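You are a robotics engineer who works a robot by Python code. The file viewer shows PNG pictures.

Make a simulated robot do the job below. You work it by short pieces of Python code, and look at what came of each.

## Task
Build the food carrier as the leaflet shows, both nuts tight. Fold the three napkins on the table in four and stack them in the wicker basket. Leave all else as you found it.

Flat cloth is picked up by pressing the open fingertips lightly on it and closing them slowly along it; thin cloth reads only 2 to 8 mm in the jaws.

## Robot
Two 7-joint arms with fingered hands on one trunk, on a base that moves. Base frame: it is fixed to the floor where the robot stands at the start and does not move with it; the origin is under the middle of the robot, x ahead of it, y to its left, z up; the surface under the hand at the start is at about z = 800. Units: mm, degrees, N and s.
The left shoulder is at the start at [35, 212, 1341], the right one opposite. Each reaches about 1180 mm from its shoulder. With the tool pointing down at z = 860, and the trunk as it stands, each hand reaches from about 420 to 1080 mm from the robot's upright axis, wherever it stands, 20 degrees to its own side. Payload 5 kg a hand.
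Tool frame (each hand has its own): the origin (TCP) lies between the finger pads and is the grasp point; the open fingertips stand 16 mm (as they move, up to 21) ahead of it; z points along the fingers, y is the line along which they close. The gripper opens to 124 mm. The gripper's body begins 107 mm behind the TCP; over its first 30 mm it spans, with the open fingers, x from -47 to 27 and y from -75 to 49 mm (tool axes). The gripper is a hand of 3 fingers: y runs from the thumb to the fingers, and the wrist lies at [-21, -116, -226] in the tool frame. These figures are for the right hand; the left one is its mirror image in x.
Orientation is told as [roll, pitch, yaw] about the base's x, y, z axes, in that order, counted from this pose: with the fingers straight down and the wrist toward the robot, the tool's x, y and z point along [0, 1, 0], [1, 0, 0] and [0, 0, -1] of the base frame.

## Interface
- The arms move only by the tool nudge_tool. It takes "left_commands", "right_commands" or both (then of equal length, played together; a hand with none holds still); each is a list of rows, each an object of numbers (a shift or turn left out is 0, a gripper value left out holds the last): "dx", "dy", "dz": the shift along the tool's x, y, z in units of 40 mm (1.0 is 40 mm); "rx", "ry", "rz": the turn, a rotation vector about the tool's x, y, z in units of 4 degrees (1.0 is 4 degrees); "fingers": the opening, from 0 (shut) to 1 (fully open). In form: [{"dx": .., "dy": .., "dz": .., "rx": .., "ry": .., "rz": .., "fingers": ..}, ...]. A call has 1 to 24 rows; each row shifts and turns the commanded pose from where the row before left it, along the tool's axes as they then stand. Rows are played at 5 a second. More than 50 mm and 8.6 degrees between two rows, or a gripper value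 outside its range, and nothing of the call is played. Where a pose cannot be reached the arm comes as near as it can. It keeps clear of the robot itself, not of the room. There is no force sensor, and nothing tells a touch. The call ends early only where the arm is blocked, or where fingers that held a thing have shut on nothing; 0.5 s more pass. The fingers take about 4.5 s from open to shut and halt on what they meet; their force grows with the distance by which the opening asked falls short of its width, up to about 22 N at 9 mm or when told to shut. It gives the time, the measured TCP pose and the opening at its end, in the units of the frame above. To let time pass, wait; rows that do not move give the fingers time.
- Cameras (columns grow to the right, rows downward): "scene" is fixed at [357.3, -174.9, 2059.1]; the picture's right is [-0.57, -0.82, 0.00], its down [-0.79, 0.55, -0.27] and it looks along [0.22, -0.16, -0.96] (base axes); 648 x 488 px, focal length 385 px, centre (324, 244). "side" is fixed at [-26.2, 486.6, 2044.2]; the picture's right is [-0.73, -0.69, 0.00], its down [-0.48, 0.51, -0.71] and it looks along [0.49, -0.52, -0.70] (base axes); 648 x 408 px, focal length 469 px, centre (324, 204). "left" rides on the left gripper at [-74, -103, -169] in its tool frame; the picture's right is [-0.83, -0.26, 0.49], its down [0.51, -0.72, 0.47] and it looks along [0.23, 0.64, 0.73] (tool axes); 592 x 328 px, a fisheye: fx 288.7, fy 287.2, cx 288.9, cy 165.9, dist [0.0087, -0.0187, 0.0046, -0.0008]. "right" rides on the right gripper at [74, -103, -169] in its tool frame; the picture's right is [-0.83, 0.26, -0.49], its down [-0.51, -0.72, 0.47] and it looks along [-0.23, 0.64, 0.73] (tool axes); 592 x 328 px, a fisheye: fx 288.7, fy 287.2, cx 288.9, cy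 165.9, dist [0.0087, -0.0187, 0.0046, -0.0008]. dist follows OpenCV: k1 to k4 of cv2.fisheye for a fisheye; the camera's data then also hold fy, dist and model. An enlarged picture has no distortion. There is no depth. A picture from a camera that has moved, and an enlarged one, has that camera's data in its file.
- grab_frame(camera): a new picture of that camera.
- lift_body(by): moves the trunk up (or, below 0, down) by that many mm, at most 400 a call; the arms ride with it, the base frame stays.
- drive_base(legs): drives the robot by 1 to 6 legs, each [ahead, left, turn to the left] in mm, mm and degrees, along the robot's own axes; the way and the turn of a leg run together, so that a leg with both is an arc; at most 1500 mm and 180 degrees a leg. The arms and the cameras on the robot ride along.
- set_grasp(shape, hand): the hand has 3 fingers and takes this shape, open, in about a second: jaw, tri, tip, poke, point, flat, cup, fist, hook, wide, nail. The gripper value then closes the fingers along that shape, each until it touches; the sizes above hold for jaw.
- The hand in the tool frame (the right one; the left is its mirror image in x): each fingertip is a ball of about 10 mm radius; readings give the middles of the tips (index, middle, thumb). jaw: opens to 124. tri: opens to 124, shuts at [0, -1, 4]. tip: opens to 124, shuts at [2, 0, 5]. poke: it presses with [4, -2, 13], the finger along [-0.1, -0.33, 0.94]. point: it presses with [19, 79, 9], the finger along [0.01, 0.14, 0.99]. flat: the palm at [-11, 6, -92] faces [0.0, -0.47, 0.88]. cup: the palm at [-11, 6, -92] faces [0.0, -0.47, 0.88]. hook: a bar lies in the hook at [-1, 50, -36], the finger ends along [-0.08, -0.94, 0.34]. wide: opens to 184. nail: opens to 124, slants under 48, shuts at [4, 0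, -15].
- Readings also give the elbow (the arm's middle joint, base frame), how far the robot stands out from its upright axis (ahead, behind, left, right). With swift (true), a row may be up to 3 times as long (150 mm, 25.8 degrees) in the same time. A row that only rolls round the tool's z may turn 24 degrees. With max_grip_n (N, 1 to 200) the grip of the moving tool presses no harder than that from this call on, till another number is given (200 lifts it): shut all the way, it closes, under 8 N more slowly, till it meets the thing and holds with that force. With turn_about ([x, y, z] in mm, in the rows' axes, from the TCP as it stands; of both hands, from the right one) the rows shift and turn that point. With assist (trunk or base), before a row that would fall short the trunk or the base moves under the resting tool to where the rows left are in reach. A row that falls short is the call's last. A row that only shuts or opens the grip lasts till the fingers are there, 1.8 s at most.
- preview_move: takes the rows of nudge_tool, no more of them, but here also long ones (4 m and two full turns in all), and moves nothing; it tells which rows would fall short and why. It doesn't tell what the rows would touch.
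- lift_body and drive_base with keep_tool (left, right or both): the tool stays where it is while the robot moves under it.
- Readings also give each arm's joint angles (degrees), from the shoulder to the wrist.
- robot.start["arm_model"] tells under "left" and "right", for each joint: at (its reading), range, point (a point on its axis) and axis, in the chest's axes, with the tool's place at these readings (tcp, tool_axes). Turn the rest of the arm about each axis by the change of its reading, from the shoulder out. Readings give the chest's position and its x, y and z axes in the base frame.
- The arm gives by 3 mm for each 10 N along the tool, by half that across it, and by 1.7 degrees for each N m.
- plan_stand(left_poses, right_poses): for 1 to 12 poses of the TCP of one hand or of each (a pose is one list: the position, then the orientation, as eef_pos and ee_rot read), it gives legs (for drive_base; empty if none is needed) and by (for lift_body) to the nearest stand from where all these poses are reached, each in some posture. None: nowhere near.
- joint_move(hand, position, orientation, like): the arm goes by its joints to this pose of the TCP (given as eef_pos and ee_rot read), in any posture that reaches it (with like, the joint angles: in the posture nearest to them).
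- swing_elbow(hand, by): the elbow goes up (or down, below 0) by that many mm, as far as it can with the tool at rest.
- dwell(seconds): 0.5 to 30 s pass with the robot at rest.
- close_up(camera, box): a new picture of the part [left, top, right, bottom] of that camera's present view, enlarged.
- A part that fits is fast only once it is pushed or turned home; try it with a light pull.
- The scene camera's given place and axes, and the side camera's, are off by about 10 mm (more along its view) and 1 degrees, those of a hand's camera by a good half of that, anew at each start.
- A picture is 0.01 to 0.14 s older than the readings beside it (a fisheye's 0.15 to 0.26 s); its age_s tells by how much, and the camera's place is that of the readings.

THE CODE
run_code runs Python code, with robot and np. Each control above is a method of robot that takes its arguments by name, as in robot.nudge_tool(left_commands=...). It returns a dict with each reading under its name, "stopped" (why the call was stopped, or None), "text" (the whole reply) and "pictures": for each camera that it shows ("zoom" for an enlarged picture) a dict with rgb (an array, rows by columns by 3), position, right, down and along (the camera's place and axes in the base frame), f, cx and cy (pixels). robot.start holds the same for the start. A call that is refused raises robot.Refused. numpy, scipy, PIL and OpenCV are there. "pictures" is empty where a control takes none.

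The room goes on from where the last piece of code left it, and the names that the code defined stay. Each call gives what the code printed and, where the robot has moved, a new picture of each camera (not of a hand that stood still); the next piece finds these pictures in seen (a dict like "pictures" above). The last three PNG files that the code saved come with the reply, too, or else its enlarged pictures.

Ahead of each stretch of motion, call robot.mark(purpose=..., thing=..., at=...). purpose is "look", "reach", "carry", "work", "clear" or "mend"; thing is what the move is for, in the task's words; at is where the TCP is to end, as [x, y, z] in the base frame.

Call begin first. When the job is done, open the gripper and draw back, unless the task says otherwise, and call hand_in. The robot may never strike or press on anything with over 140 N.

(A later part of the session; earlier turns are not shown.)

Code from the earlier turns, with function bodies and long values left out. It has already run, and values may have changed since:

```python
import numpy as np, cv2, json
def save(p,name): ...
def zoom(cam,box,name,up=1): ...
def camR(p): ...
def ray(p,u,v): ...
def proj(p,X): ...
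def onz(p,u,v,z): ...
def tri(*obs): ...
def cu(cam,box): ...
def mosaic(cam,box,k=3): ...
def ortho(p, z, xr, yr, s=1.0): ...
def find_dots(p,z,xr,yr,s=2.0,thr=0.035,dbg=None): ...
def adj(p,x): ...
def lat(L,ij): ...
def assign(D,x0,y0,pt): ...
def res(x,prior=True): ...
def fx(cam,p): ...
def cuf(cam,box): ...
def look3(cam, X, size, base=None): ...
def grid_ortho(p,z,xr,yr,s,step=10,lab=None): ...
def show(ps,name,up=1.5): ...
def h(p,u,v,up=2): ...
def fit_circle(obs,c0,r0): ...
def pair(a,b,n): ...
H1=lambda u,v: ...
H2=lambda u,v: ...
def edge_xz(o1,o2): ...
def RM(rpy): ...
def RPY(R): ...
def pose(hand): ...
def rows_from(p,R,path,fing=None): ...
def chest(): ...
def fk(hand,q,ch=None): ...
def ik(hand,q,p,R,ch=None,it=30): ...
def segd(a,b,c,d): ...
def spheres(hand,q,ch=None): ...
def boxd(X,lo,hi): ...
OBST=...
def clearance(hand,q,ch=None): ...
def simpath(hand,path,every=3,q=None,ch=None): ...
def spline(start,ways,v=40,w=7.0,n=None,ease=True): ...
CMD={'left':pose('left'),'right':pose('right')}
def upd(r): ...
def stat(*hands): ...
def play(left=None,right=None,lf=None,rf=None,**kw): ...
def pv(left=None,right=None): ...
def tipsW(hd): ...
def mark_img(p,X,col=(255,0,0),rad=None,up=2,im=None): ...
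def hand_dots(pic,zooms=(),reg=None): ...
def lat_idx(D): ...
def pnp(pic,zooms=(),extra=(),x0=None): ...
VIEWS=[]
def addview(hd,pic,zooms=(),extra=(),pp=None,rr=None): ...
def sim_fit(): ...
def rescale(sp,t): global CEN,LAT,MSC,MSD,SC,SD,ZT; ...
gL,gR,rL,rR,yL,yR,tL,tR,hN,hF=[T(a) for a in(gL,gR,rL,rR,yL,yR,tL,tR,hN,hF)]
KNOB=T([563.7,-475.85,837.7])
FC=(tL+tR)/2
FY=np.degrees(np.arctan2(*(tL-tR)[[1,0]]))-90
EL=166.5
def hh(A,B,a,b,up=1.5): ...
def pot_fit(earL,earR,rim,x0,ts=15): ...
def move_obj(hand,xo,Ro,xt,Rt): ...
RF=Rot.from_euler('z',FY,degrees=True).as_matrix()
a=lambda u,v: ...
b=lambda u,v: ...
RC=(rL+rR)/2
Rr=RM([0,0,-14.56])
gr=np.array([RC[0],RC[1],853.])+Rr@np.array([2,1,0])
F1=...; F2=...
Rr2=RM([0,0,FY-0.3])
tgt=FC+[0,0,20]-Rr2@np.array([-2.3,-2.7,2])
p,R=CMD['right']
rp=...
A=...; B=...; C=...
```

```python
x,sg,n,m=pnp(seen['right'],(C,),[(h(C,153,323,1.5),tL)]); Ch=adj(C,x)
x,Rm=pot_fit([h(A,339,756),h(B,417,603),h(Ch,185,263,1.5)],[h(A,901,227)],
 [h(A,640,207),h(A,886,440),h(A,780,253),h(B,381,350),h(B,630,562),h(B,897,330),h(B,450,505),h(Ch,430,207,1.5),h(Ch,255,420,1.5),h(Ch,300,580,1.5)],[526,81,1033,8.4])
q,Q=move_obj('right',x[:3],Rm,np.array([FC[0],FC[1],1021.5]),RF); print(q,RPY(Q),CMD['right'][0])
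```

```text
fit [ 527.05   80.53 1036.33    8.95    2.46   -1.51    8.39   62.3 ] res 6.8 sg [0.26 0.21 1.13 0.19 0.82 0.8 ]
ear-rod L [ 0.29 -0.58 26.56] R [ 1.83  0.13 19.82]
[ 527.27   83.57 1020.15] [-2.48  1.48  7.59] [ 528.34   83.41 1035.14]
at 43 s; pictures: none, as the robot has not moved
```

```python
print(tri(h(A,339,756),h(B,417,603)),tri(h(A,339,756),h(Ch,185,263,1.5)),tri(h(B,417,603),h(Ch,185,263,1.5)))
print(pnp(seen['right'],(C,),[(h(C,153,323,1.5),tL)]))
x,Rm=pot_fit([h(A,339,756),h(B,417,603)],[h(A,901,227)],
 [h(A,640,207),h(A,886,440),h(A,780,253),h(B,381,350),h(B,630,562),h(B,897,330),h(B,450,505)],[526,81,1033,8.4])
th=np.radians(np.arange(0,360,10)); ring=x[:3]+np.c_[62*np.cos(th),62*np.sin(th),np.full(36,x[6])]@Rm.T
ears=x[:3]+np.array([[0,EL/2,0],[0,-EL/2,0]])@Rm.T
show([mark_img(A,np.vstack([ring,ears]),up=1.5),mark_img(Ch,np.vstack([ring,ears]),up=1.5)],'a.png',1)
```

```text
(array([ 513.48,  162.36, 1036.6 ]), [0.7, 0.7]) (array([ 512.62,  161.32, 1044.9 ]), [2.2, 2.2]) (array([ 513.51,  163.82, 1041.87]), [1.9, 1.9])
(array([-2.2 ,  0.19,  9.83, -0.88,  1.17,  0.61]), array([0.55, 0.46, 0.38, 0.06, 0.07, 0.03]), 54, np.float64(0.6095140774694257))
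fit [ 526.8    80.29 1033.38    9.24    2.2     1.31    6.51   61.99] res 2.1 sg [0.26 0.23 1.25 0.24 0.91 1.21]
ear-rod L [-0.21 -0.84 23.25] R [ 1.83 -0.08 17.24]
at 43 s; pictures: a.png
```

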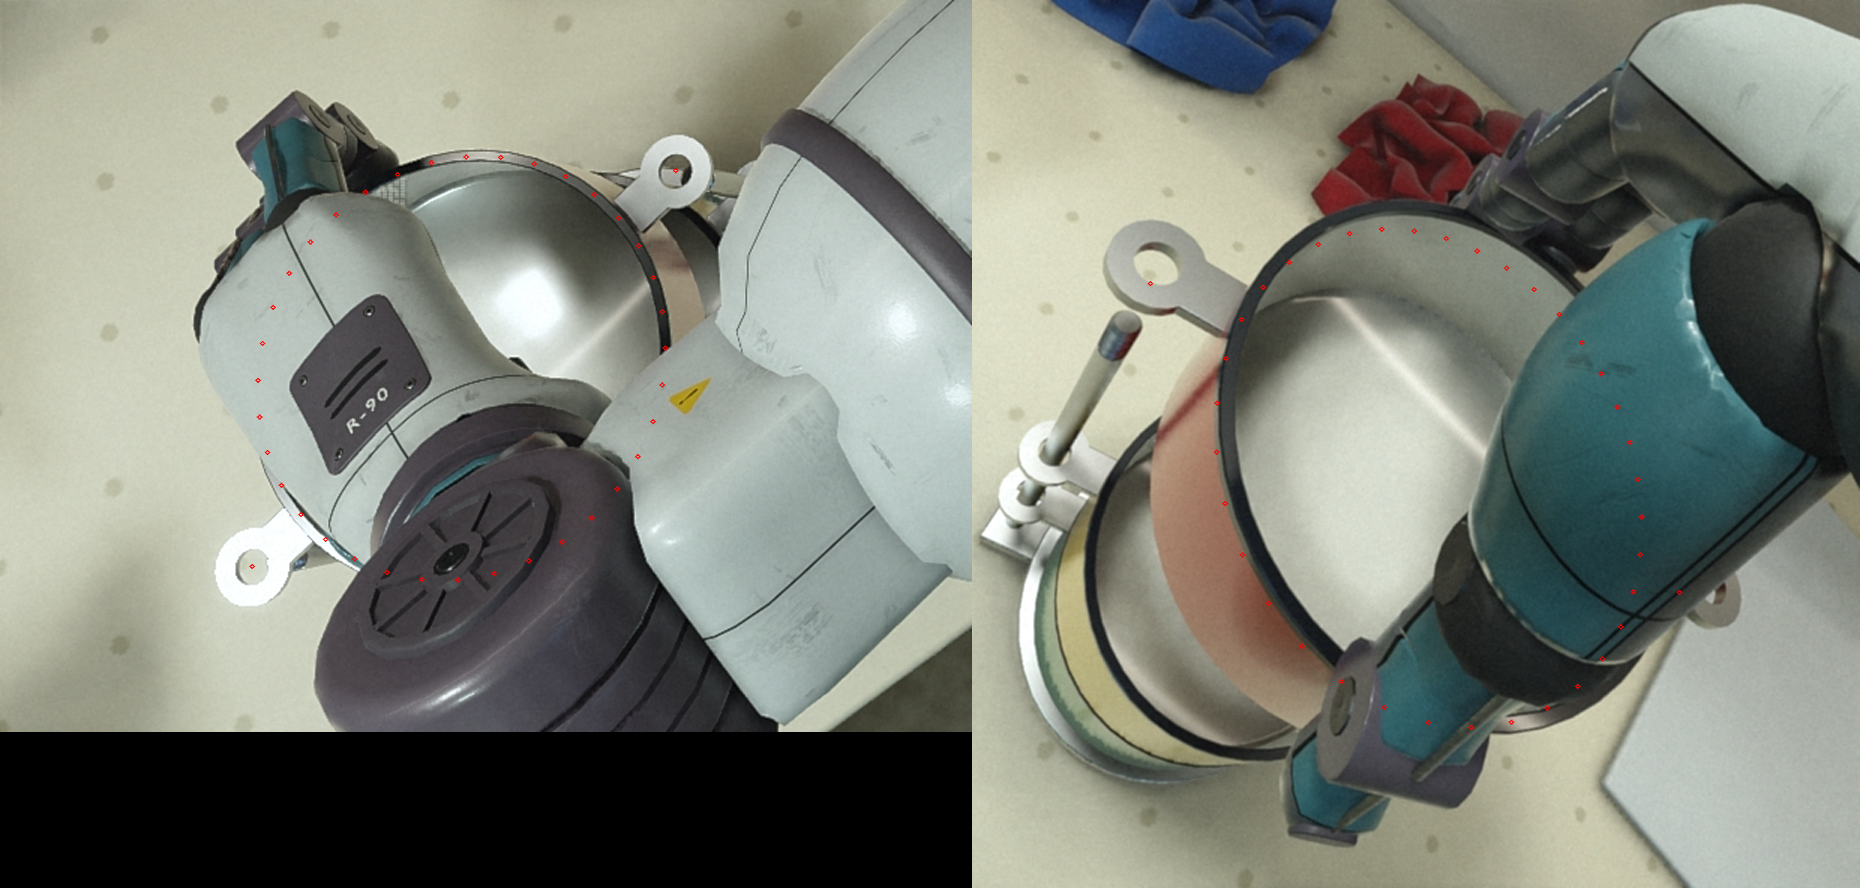

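```python
G=robot.grab_frame(camera='right'); print(G['text'],G['pictures']['right']['age_s']); G=G['pictures']['right']
A2=look3('scene',FC,230); B2=look3('side',FC,200); C2=cu('right',[160,90,410,328])
print(pnp(G),pnp(seen['right']),pnp(C2))
for a,b in((A,A2),(B,B2),(C,C2)): print(np.abs(cv2.GaussianBlur(a['rgb'].astype(np.float32)-b['rgb'],(0,0),1.5)).max(), a['age_s'],b['age_s'])
show([C,C2],'a.png',1.5)
```

```text
taken 0.241
(array([-1.48, -1.6 ,  9.14, -0.66,  1.25,  0.63]), array([1.15, 0.78, 0.9 , 0.11, 0.15, 0.05]), 41, np.float64(0.49886783542736646)) (array([-0.86, -1.36,  9.65, -0.71,  1.34,  0.64]), array([1.07, 0.73, 0.86, 0.1 , 0.14, 0.05]), 43, np.float64(0.4836708819222698)) (array([-3.29,  0.83, 10.34, -0.92,  1.1 ,  0.59]), array([1.84, 2.11, 1.22, 0.23, 0.26, 0.09]), 11, np.float64(0.6246547297673729))
4.271011 0.106 0.106
6.272705 0.095 0.095
19.351229 0.241 0.241
at 43 s; pictures: a.png
```

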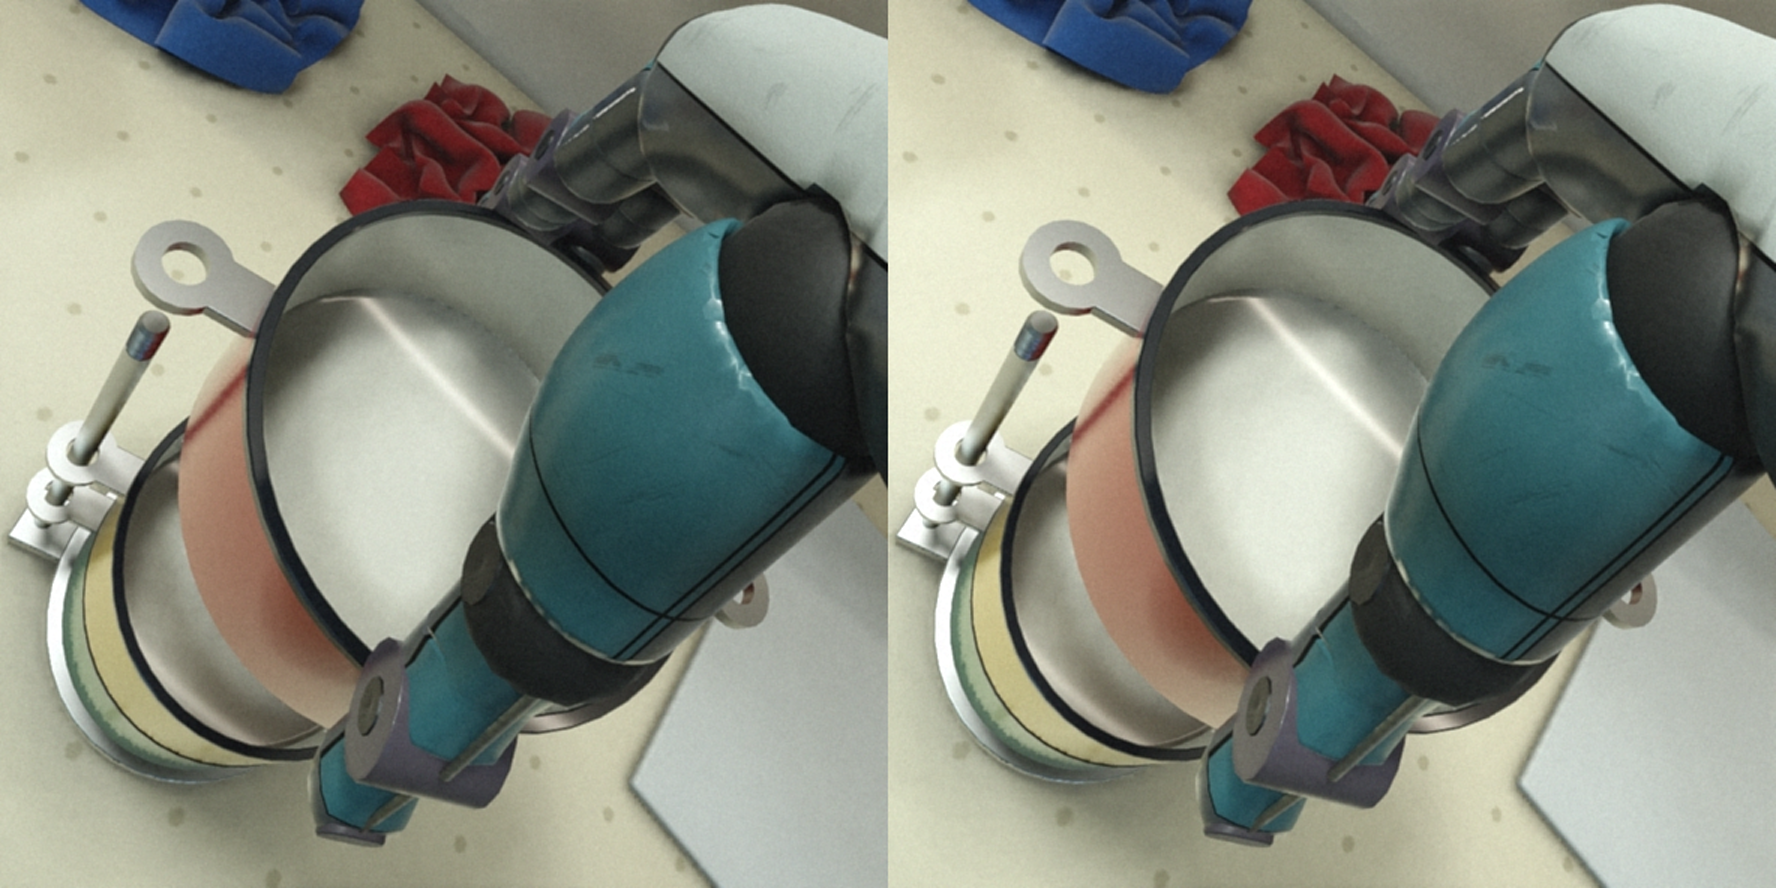

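```python
xx,sg,n,m=pnp(seen['right'],(C,),[(h(C,153,323,1.5),tL)]); xx[2]-=6.2; Ch=adj(C,xx)
x,Rm=pot_fit([h(A,339,756),h(B,417,603),h(Ch,185,263,1.5)],[h(A,901,227),h(Ch,741,594,1.5)],
 [h(A,640,207),h(A,886,440),h(A,780,253),h(B,381,350),h(B,630,562),h(B,897,330),h(B,450,505),h(Ch,430,207,1.5),h(Ch,255,420,1.5),h(Ch,300,580,1.5)],[526,81,1033,8.4])
q,Q=move_obj('right',x[:3],Rm,np.array([FC[0],FC[1],1021.5]),RF); print(q,RPY(Q),CMD['right'][0])
ok=np.linalg.norm((q-CMD['right'][0])[:2])<2.5
if ok:
    r=play(right=[(q+[0,0,5],Q),(q,Q),(q+[0,0,-5],Q),(q+[0,0,-12],Q),(q+[0,0,-20],Q),(q+[0,0,-23],Q)]); stat('right')
    A=look3('scene',FC,230); B=look3('side',FC,200)
    show([A,B],'a.png',1.5)
```

```text
fit [ 526.1    80.03 1037.07    8.53    0.41    0.39    7.36   62.43] res 3.4 sg [0.18 0.12 0.33 0.12 0.22 0.81]
ear-rod L [ 0.03 -0.9  24.32] R [ 0.2  -0.55 23.53]
[ 528.24   84.12 1019.57] [-0.4  -0.39  8.08] [ 528.34   83.41 1035.14]
right [529.0, 84.8, 995.8] [-0.4, -0.4, 8.3] w 125.8 E [431.0, -386.1, 1132.9] q [76.9, 25.5, -79.3, 127.0, 29.9, -99.6, 80.3] tips [[7.1, 73.3, 2.8], [-14.8, 69.2, 5.2], [0.8, -74.9, 0.6]] | cmd [528.2  84.1 996.6] [-0.4 -0.4  8.1]
t 44.3 chest [16.4, 0.2, 1345.9] base [2.2, 0.7, -0.0]
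at 44 s; pictures: scene, right, side, a.png
```

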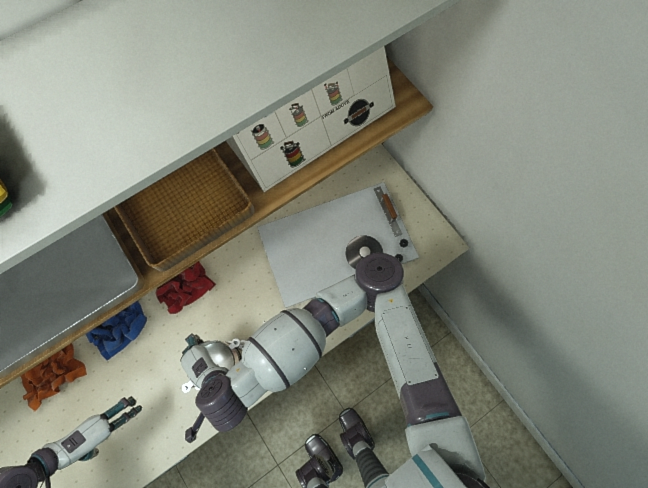

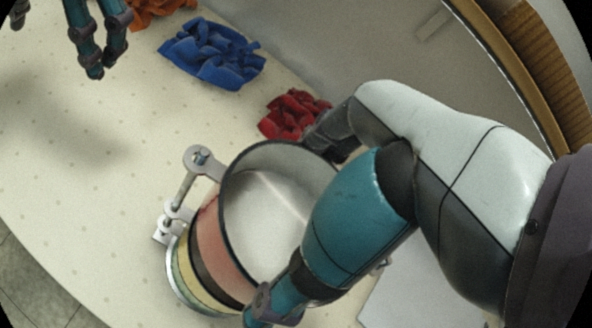

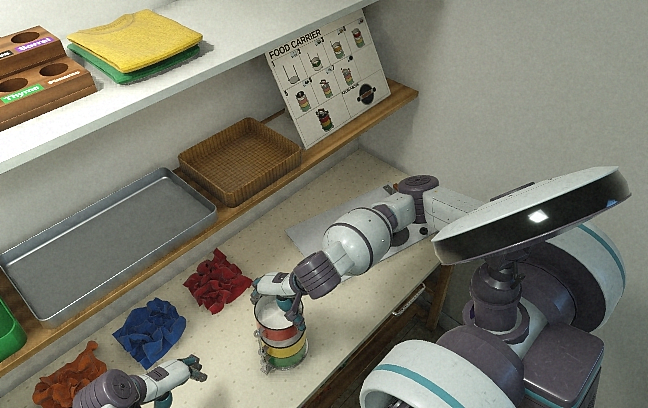

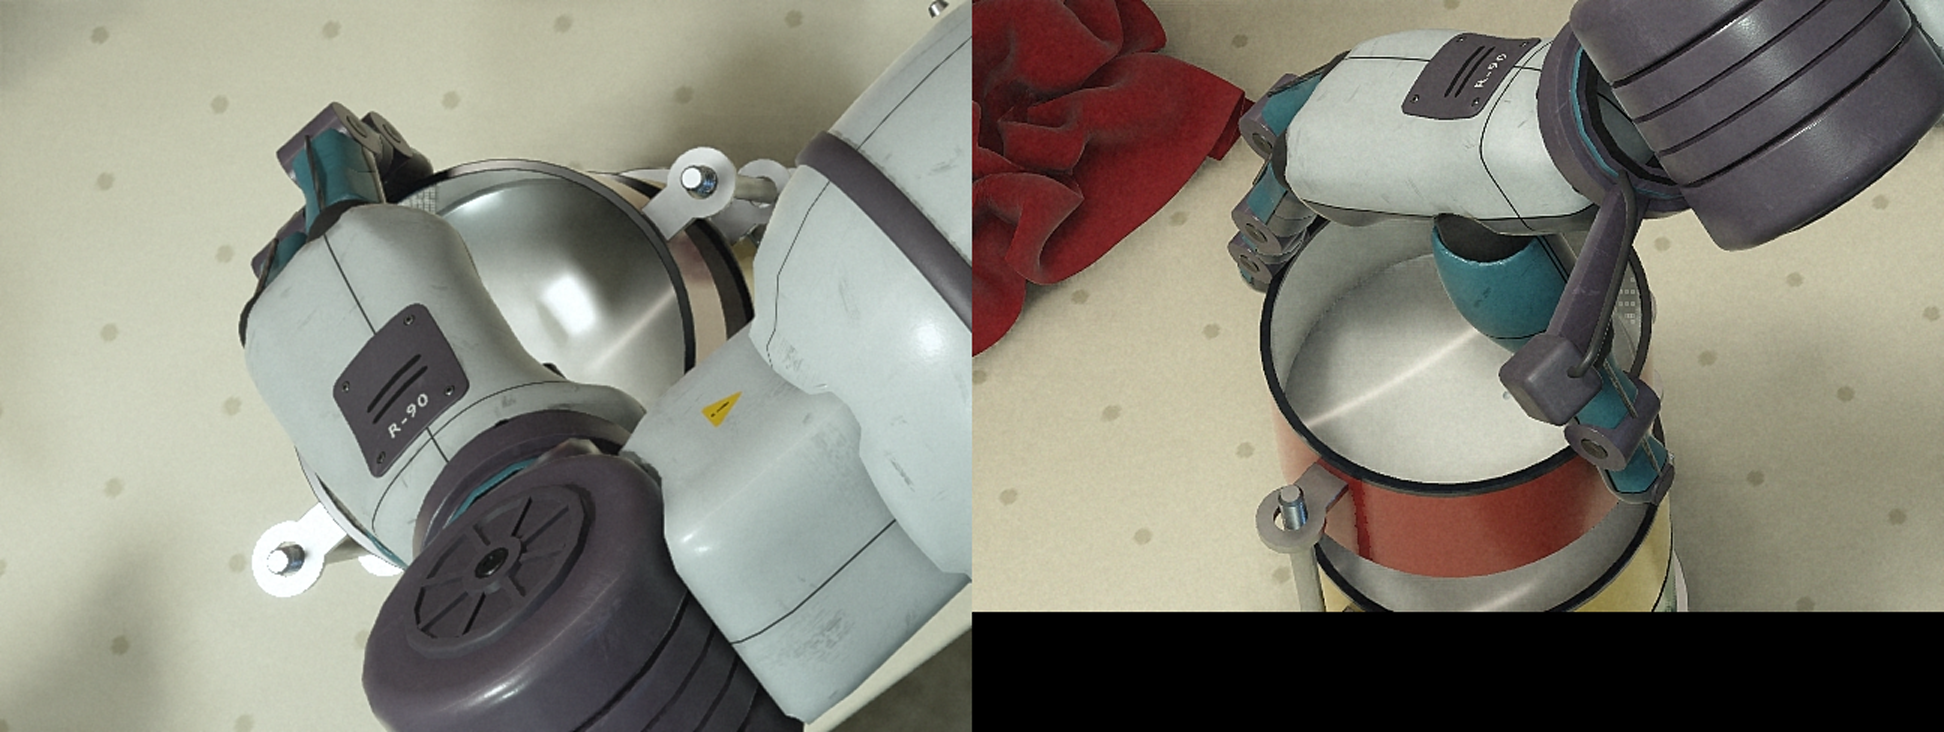

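```python
p,R=CMD['right']
rp=[(p+[-0.5,-0.2,-10],R),(p+[-1,-0.4,-24],R),(p+[-1.2,-0.5,-35],R),(p+[-1.2,-0.5,-40],R),(p+[-1.2,-0.5,-42],R)]
r=play(right=rp); stat('right')
A=look3('scene',[526,81,960],230); B=look3('side',[526,81,930],230)
show([A,B],'a.png',1.5)
```

```text
right [527.6, 84.2, 958.9] [-0.3, -0.3, 8.3] w 125.1 E [419.8, -391.0, 1118.8] q [74.6, 26.2, -82.0, 125.4, 26.4, -96.5, 80.7] tips [[8.2, 73.5, 2.8], [-15.1, 69.5, 5.1], [0.0, -75.6, 0.8]] | cmd [527.   83.6 954.6] [-0.4 -0.4  8.1]
t 45.7 chest [15.1, -0.0, 1346.6] base [2.2, 0.7, -0.0]
at 46 s; pictures: scene, right, side, a.png
```

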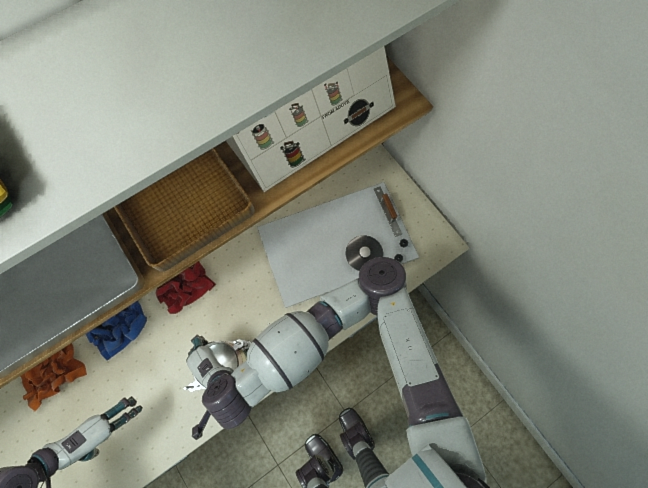

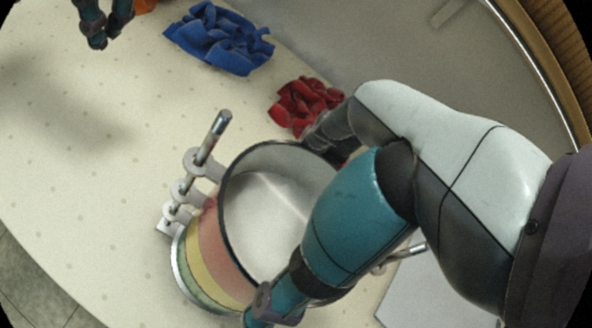

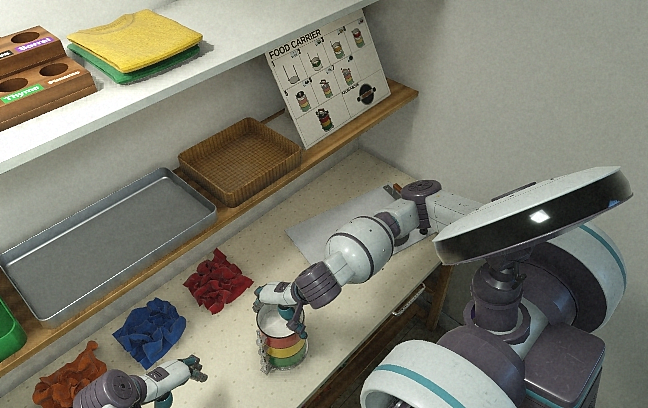

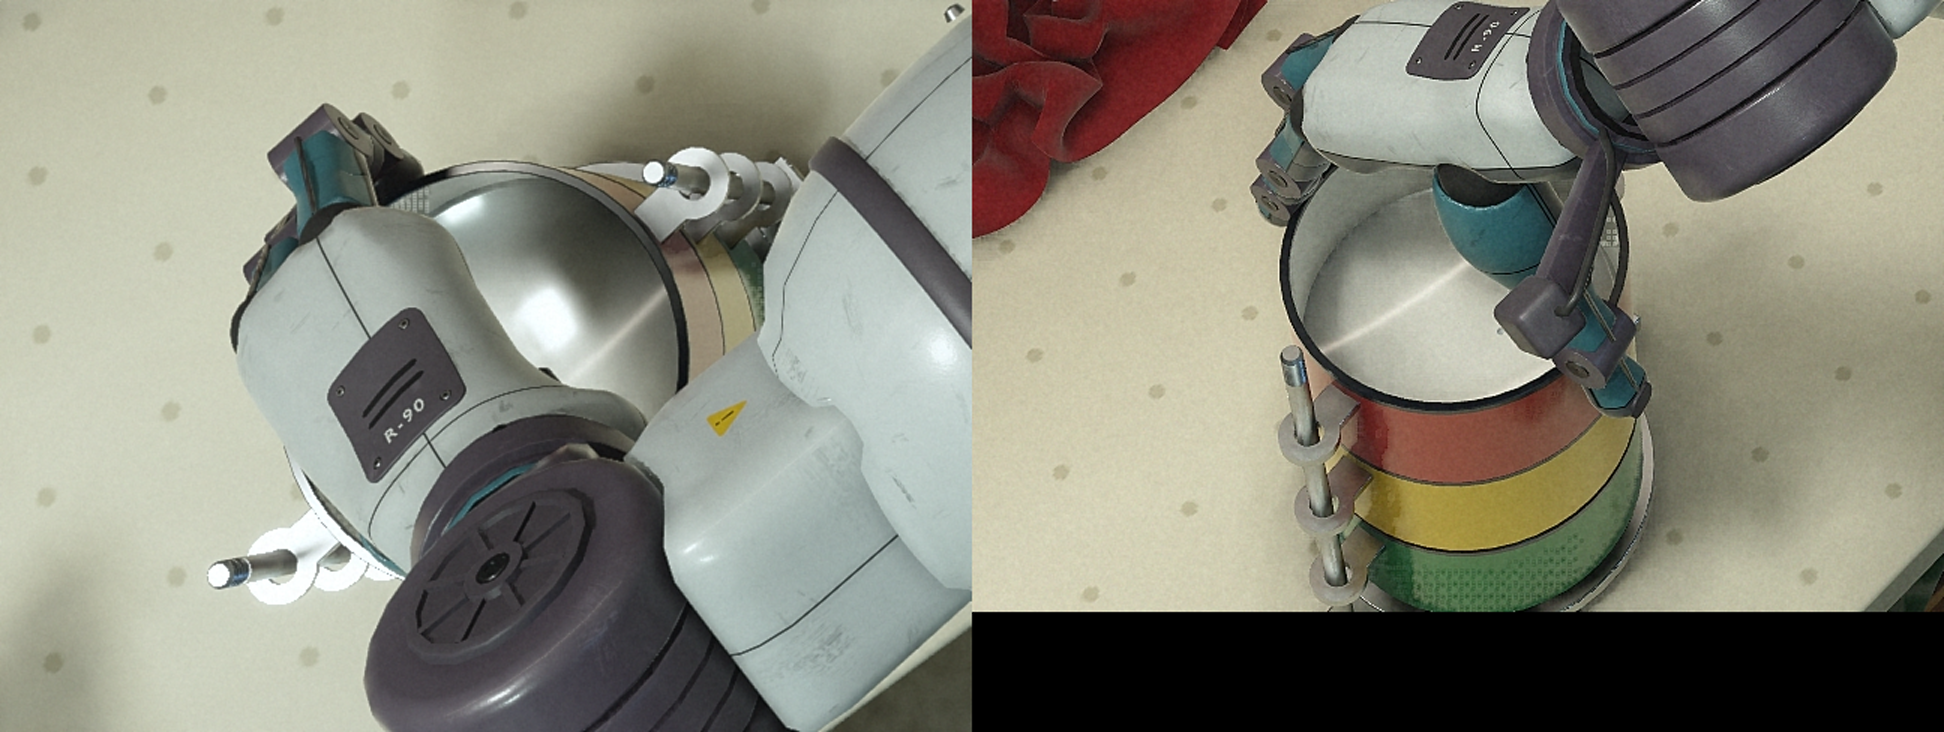

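```python
print('red L ear',hh(A,B,(281,569),(1307,436)),'yellow L ear',onz(*h(B,1322-972,508,1.5),906.5))
x,Rm=pot_fit([h(A,281,569,1.5),h(B,1307-972,436,1.5)],[h(A,696,183,1.5)],[h(A,*a,1.5) for a in[(520,165),(684,350),(620,212)]]+[h(B,u-972,v,1.5) for u,v in[(1285,270),(1450,406),(1330,367),(1625,255)]],[526,81,960,8.4])
A2=look3('side',[470,110,905],110); B2=look3('side',[513,163,905],130); C=cu('right',[140,130,280,320])
show([A2,B2],'a.png',1.5); show([C],'b.png',1.5)
```

```text
red L ear (array([511.68, 164.05, 959.82]), [0.8, 0.8]) yellow L ear [512.64 163.7  906.5 ]
fit [524.23  81.46 956.14   8.83   2.82   2.73   7.34  62.17] res 2.8 sg [0.28 0.25 1.47 0.28 1.06 1.18]
ear-rod L [ -2.06   0.4  -53.09] R [ -1.45   1.01 -60.9 ]
at 46 s; pictures: a.png, b.png
```

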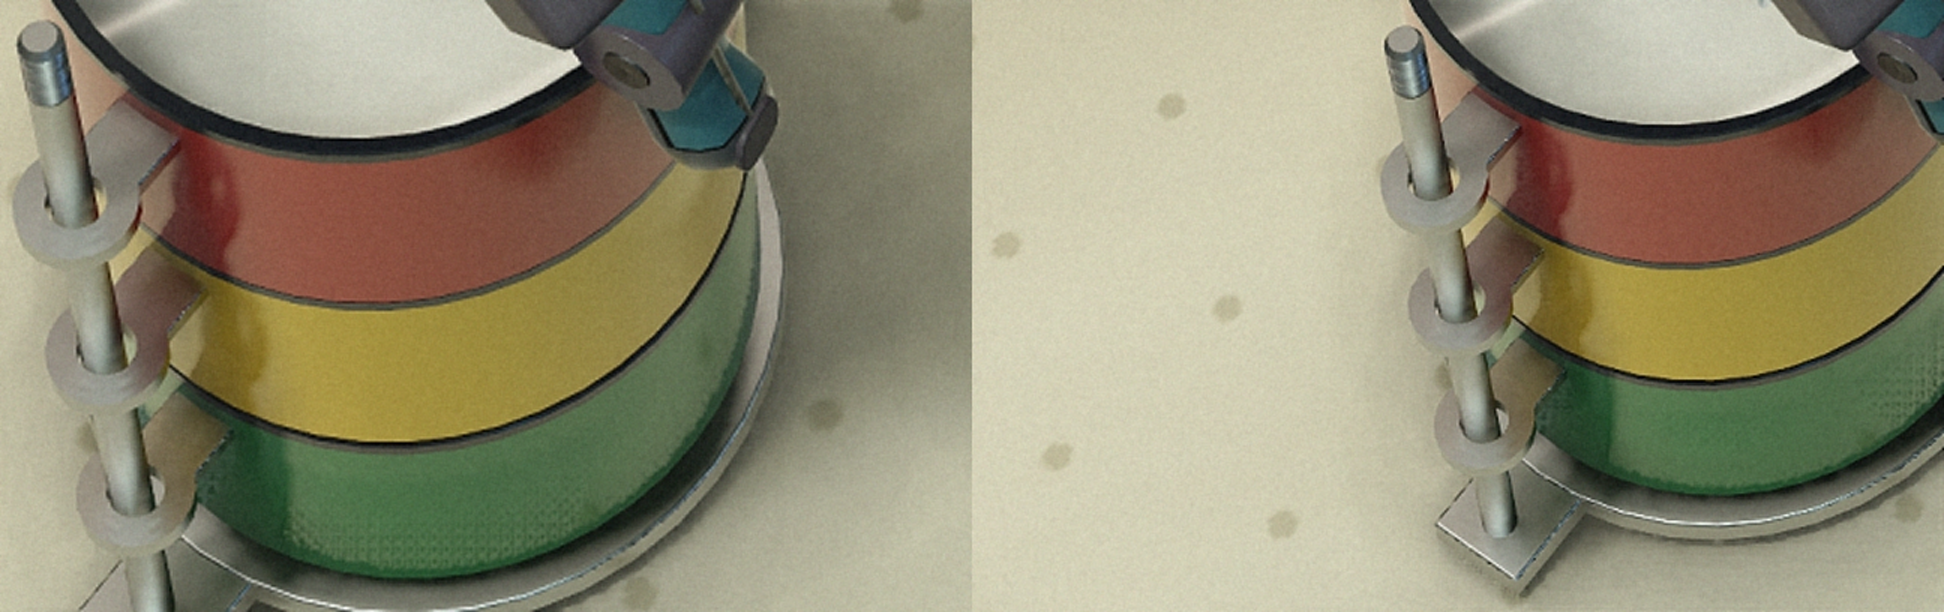

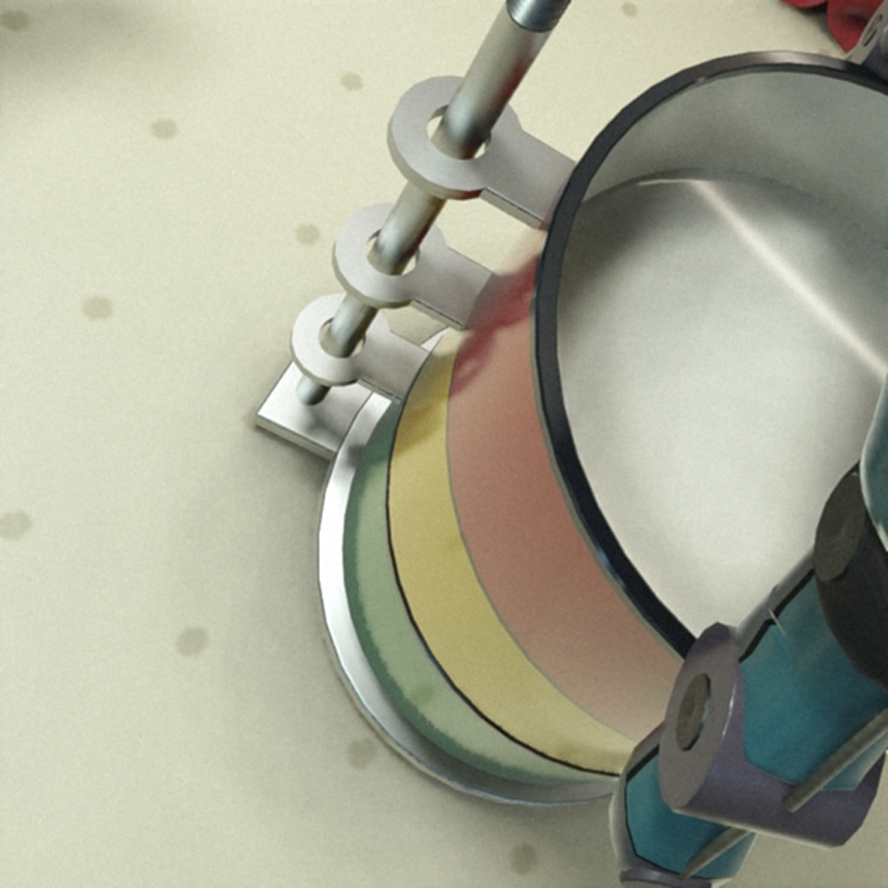

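```python
OBST['wallR']=([-2000,-1500,0],[2000,-792,2500])
OBST['shelf']=([728,-790,1157],[1000,1500,1180])
p,R=CMD['right']
for yaw in(0,-25,-45):
    Rl=RM([0,0,yaw]); gl=np.array([KNOB[0],KNOB[1],841.])+Rl@np.array([3.5,1,0])
    rp=spline(CMD['right'],[(p+[0,0,60],R),(p+[4,-50,90],[0,0,5]),([550,-250,1000],[0,0,yaw/2]),(gl+[-3,15,70],Rl),(gl+[0,0,30],Rl),(gl,Rl)])
    print('yaw',yaw); q=simpath('right',rp,5)
BC=(hN+hF)/2; BY=np.degrees(np.arctan2(*(hF-hN)[[1,0]])); print(BC,BY)
```

```text
yaw 0
0 [527.  84. 974.] err 0 q [ 76.  26. -81. 126.  28. -98.  81.] E [ 424. -389. 1125.] [(63, 'rodR', 'hand'), (71, 'rodL', 'hand')]
5 [ 538.  -63. 1037.] err 0 q [ 77.  44. -72. 136.  37. -96.  77.] E [ 362. -521. 1176.] [(111, 'rodR', 'hand'), (138, 'shelf', 'hand')]
10 [ 550. -257.  998.] err 0 q [ 70.  71. -69. 135.  40. -73.  68.] E [ 197. -652. 1242.] [(68, 'wallR', 'upper'), (131, 'shelf', 'hand')]
15 [ 561. -442.  929.] err 0 q [ 64.  86. -72. 121.  44. -45.  54.] E [  93. -686. 1304.] [(34, 'wallR', 'upper'), (151, 'shelf', 'hand')]
18 [ 566. -475.  841.] err 0 q [ 59.  82. -76. 112.  37. -36.  57.] E [ 107. -682. 1277.] [(38, 'wallR', 'upper'), (111, 'table', 'hand')]
yaw -25
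0 [527.  84. 974.] err 0 q [ 76.  26. -81. 126.  28. -98.  81.] E [ 424. -389. 1125.] [(63, 'rodR', 'hand'), (71, 'rodL', 'hand')]
5 [ 538.  -63. 1037.] err 0 q [  77.   43.  -72.  136.   36. -100.   81.] E [ 368. -512. 1172.] [(111, 'rodR', 'hand'), (139, 'shelf', 'hand')]
10 [ 550. -257.  998.] err 0 q [ 69.  67. -68. 135.  36. -84.  80.] E [ 218. -640. 1226.] [(80, 'wallR', 'upper'), (134, 'shelf', 'hand')]
15 [ 563. -442.  929.] err 0 q [ 62.  82. -70. 124.  34. -64.  81.] E [ 116. -681. 1282.] [(39, 'wallR', 'upper'), (154, 'shelf', 'hand')]
18 [ 568. -476.  841.] err 0 q [ 57.  79. -73. 115.  27. -56.  85.] E [ 125. -675. 1256.] [(45, 'wallR', 'upper'), (111, 'table', 'hand')]
yaw -45
0 [527.  84. 974.] err 0 q [ 76.  26. -81. 126.  28. -98.  81.] E [ 424. -389. 1125.] [(63, 'rodR', 'hand'), (71, 'rodL', 'hand')]
5 [ 538.  -63. 1037.] err 0 q [  76.   42.  -72.  135.   36. -103.   84.] E [ 372. -505. 1168.] [(112, 'rodR', 'hand'), (139, 'shelf', 'hand')]
10 [ 551. -258.  998.] err 0 q [ 69.  64. -68. 135.  35. -93.  89.] E [ 236. -627. 1211.] [(93, 'wallR', 'upper'), (136, 'shelf', 'hand')]
15 [ 563. -443.  929.] err 0 q [ 62.  77. -68. 124.  33. -80.  96.] E [ 143. -671. 1257.] [(49, 'wallR', 'upper'), (157, 'shelf', 'hand')]
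18 [ 568. -477.  841.] err 0 q [ 57.  75. -71. 115.  27. -73. 101.] E [ 148. -665. 1231.] [(55, 'wallR', 'upper'), (111, 'table', 'hand')]
[ 640.74 -637.5   814.83] -14.791982896683212
at 46 s; pictures: none, as the robot has not moved
```

```python
robot.mark(purpose='clear',thing='red pot',at=[527,84,1040])
p,R=CMD['right']; p=p+[0,0,3]
r=play(right=[(p,R)],rf=[0.80])
Rl=RM([0,0,-5]); gl=np.array([KNOB[0],KNOB[1],843.])+Rl@np.array([3.5,1,0])
robot.mark(purpose='reach',thing='lid of the food carrier',at=[float(a) for a in gl])
rp=spline(CMD['right'],[(p+[0,0,60],R),(p+[4,-50,88],[0,0,5]),([550,-250,1000],[0,0,-2]),(gl+[-3,15,70],Rl),(gl+[0,0,22],Rl)])+[(gl+[0,0,8],Rl),(gl+[0,0,1],Rl),(gl,Rl)]
f=[None]*len(rp); f[6]=0.33
r=play(right=rp,rf=f); stat('right')
A=look3('scene',KNOB,200); B=look3('side',KNOB,160); C=cu('right',[170,120,380,328])
show([mark_img(A,tipsW('right'),rad=10,up=1.5),mark_img(B,tipsW('right'),rad=10,up=1.5)],'a.png',1); show([C],'b.png',1.5)
F1=look3('scene',[526,81,960],230); F2=look3('side',[526,81,930],230)
show([mark_img(F1,np.vstack([tL,tR]),rad=6,up=1.5),mark_img(F2,np.vstack([tL,tR]),rad=6,up=1.5)],'c.png',1)
```

```text
right [566.8, -475.4, 843.1] [-0.2, 0.0, -4.8] w 60.5 E [110.1, -681.0, 1276.0] q [59.4, 82.3, -76.2, 113.3, 33.5, -39.7, 63.7] tips [[8.9, 38.6, 4.7], [-15.6, 39.7, 5.3], [-0.3, -40.9, 3.8]] | cmd [ 566.6 -474.9  843. ] [ 0.  0. -5.]
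t 51.5 chest [15.6, -0.1, 1346.2] base [2.2, 0.7, -0.0]
at 52 s; pictures: scene, right, side, a.png, b.png, c.png
```

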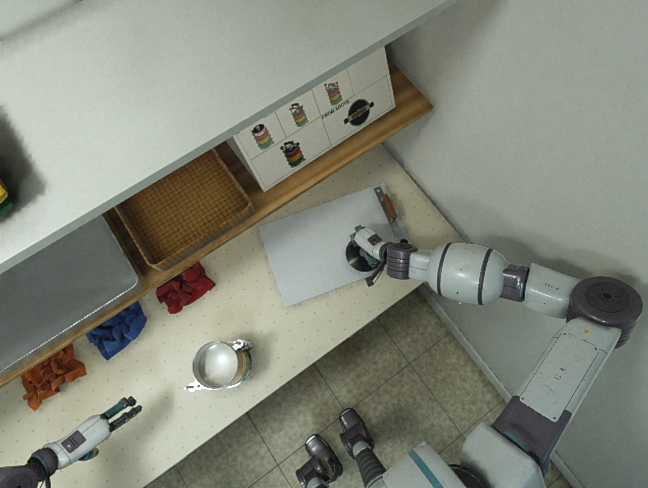

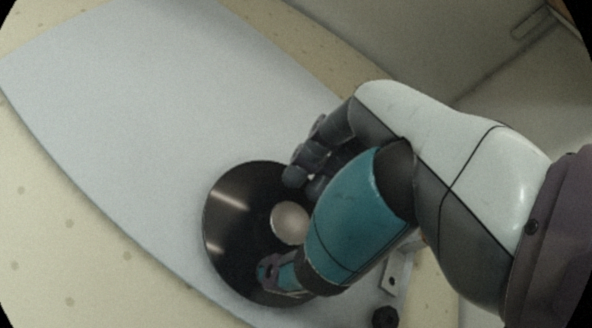

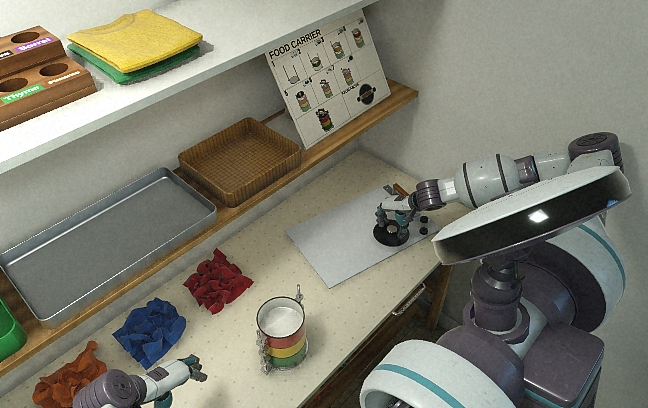

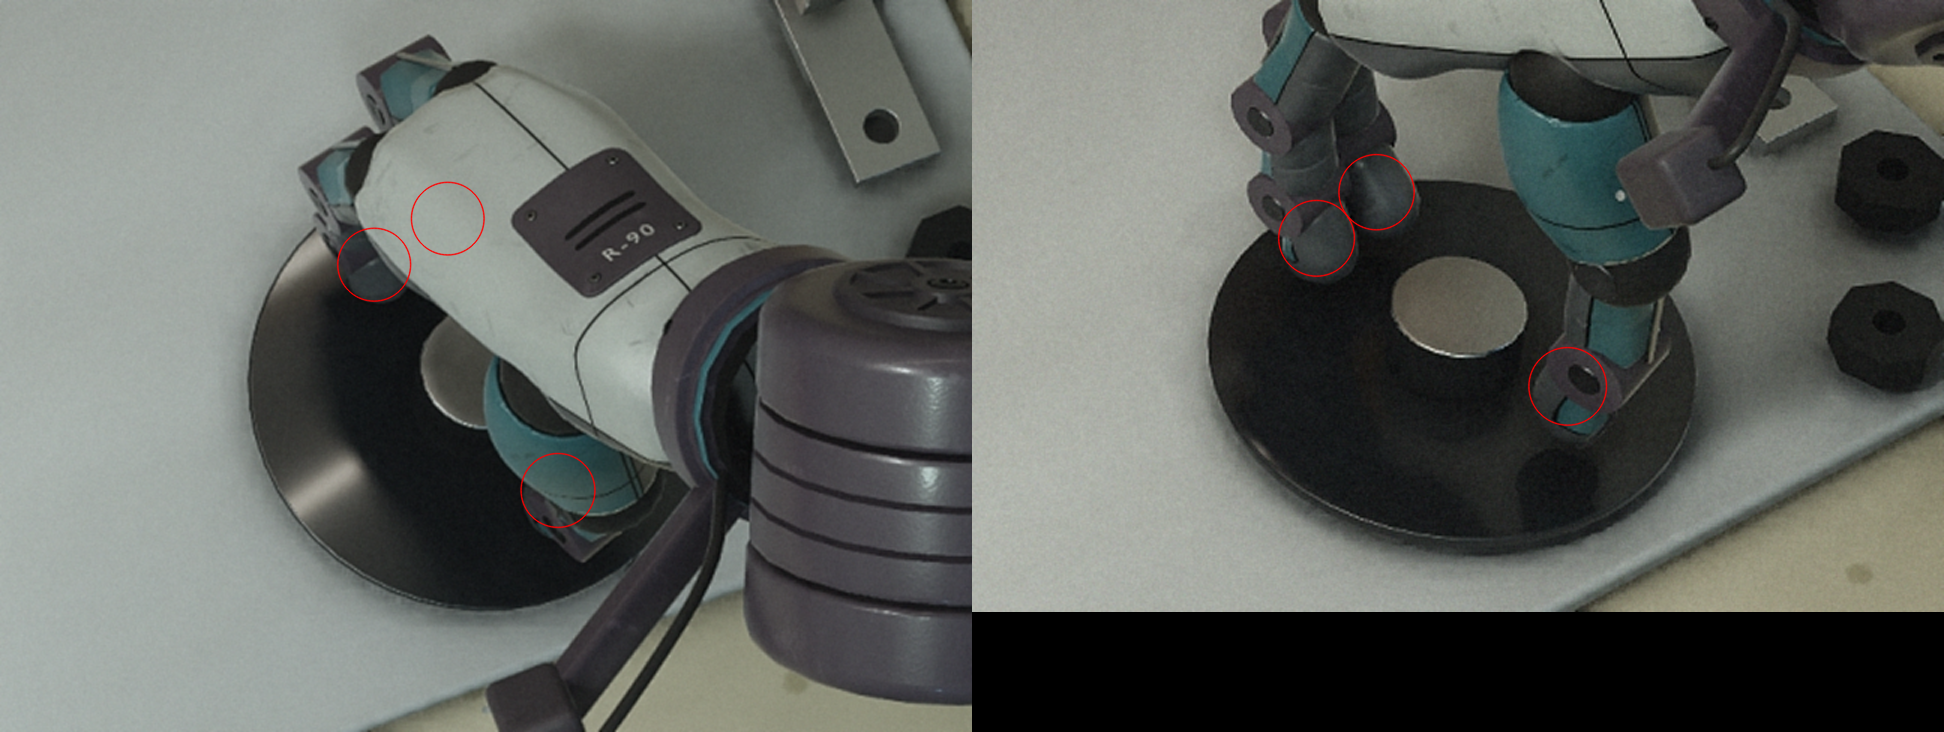

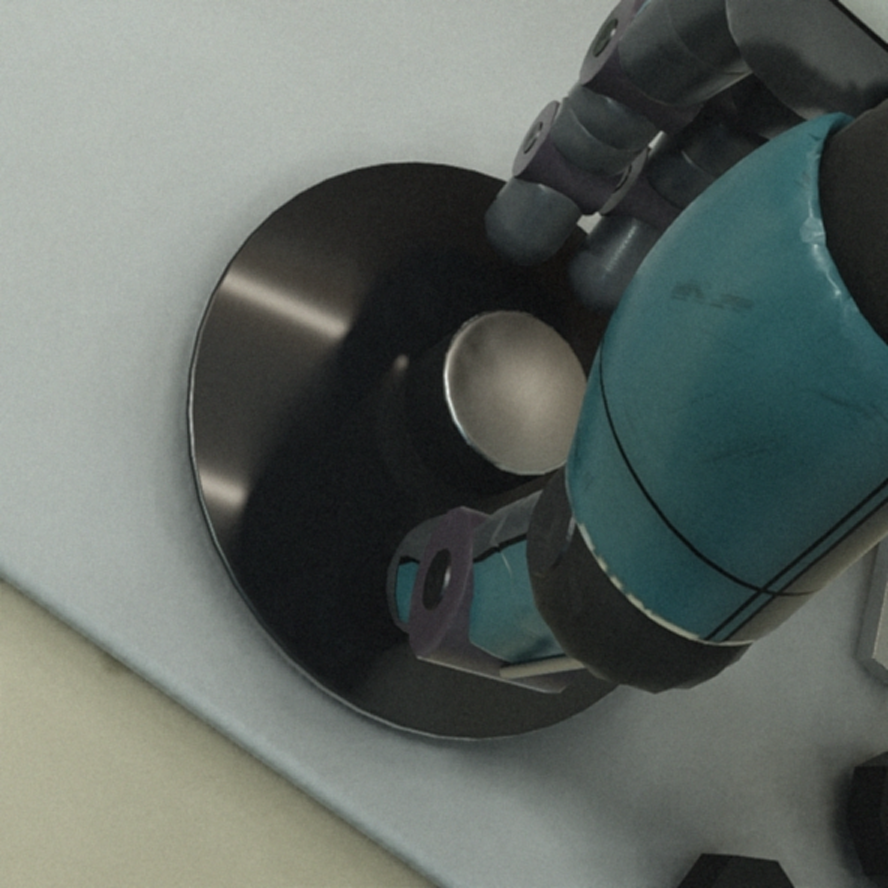

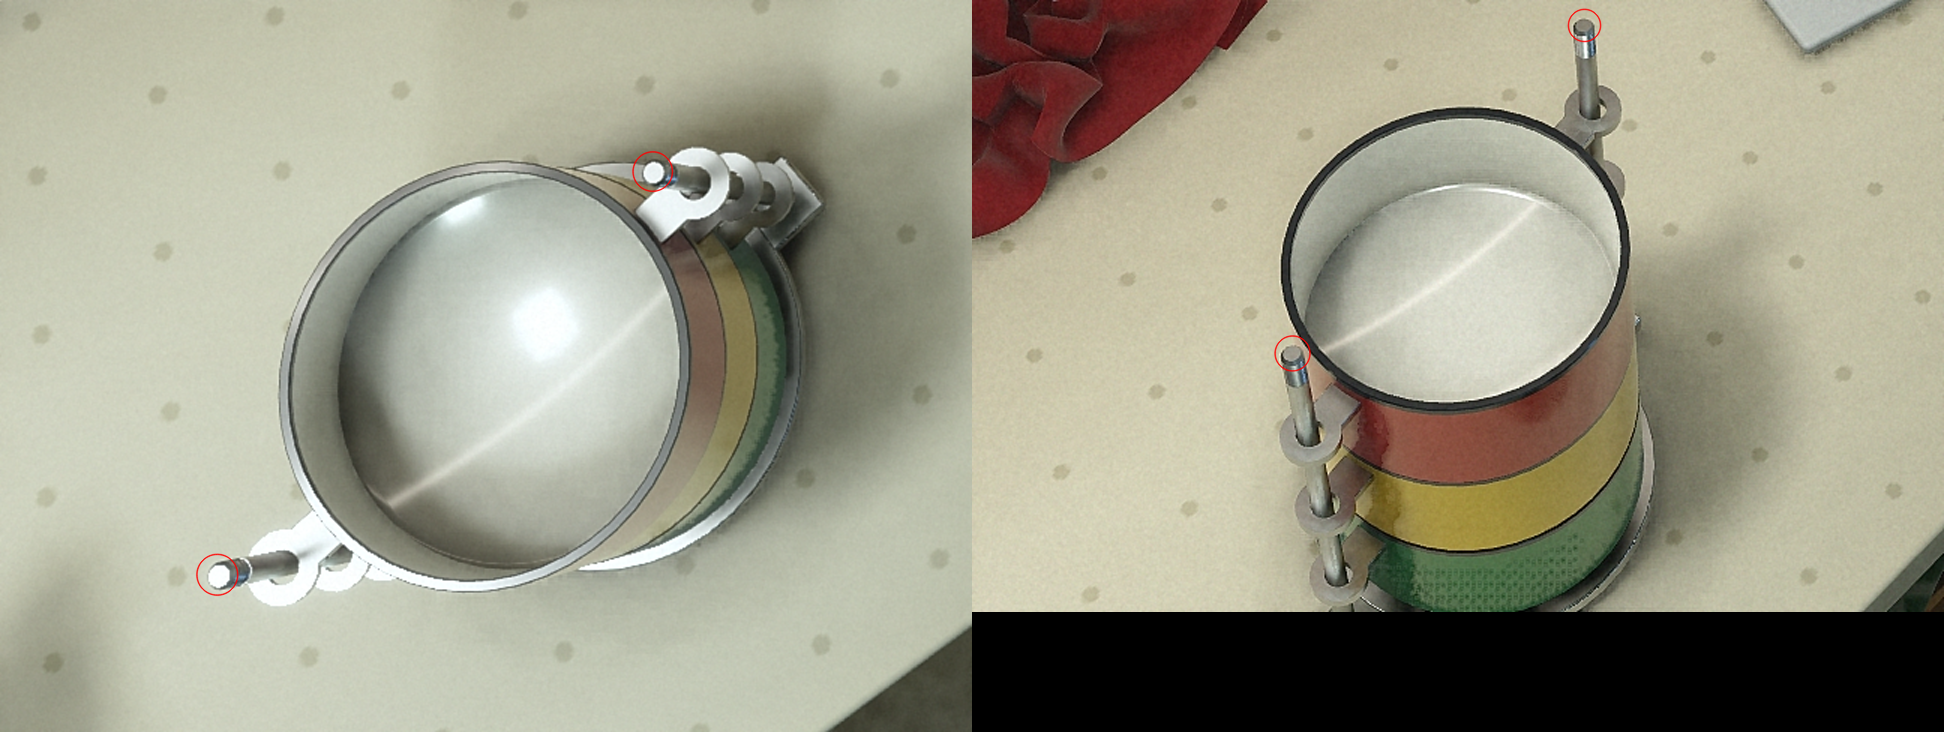

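```python
a=lambda u,v:h(F1,u,v,1.5); b=lambda u,v:h(F2,u-972,v,1.5)
print('red rim',fit_circle([a(500,165),a(284,400),a(685,350),a(470,587),a(350,232),a(620,517),b(1470,112),b(1285,270),b(1625,250),b(1450,406)],[525,81,965],62))
p,R=CMD['right']
r=play(right=[(p+[0,0,-7],R),(p+[0,0,-7],R)],rf=[0.28,0.08],max_grip_n=15); stat('right')
A=look3('scene',KNOB,200); B=look3('side',KNOB,160); C=cu('right',[170,120,380,328])
show([mark_img(A,KNOB,rad=18,up=1.5),mark_img(B,KNOB,rad=18,up=1.5)],'a.png',1); show([C],'b.png',1.5)
```

```text
red rim (array([523.86,  80.6 , 967.9 ,  62.32]), array([ 0.3, -0.2,  0.4,  0.6, -0.2, -0. , -0.4,  0.4, -0.4, -0.6]))
right [567.1, -474.8, 836.4] [-0.2, -0.3, -4.8] w 27.9 E [112.0, -680.1, 1273.1] q [58.8, 81.9, -76.3, 112.8, 32.2, -39.2, 64.6] tips [[9.2, 23.0, 5.0], [-16.1, 21.9, 5.1], [0.2, -25.6, 3.0]] | cmd [ 566.6 -474.9  836. ] [ 0.  0. -5.]
t 53.3 chest [15.5, 0.1, 1346.2] base [2.2, 0.7, -0.0]
at 53 s; pictures: scene, right, side, a.png, b.png
```

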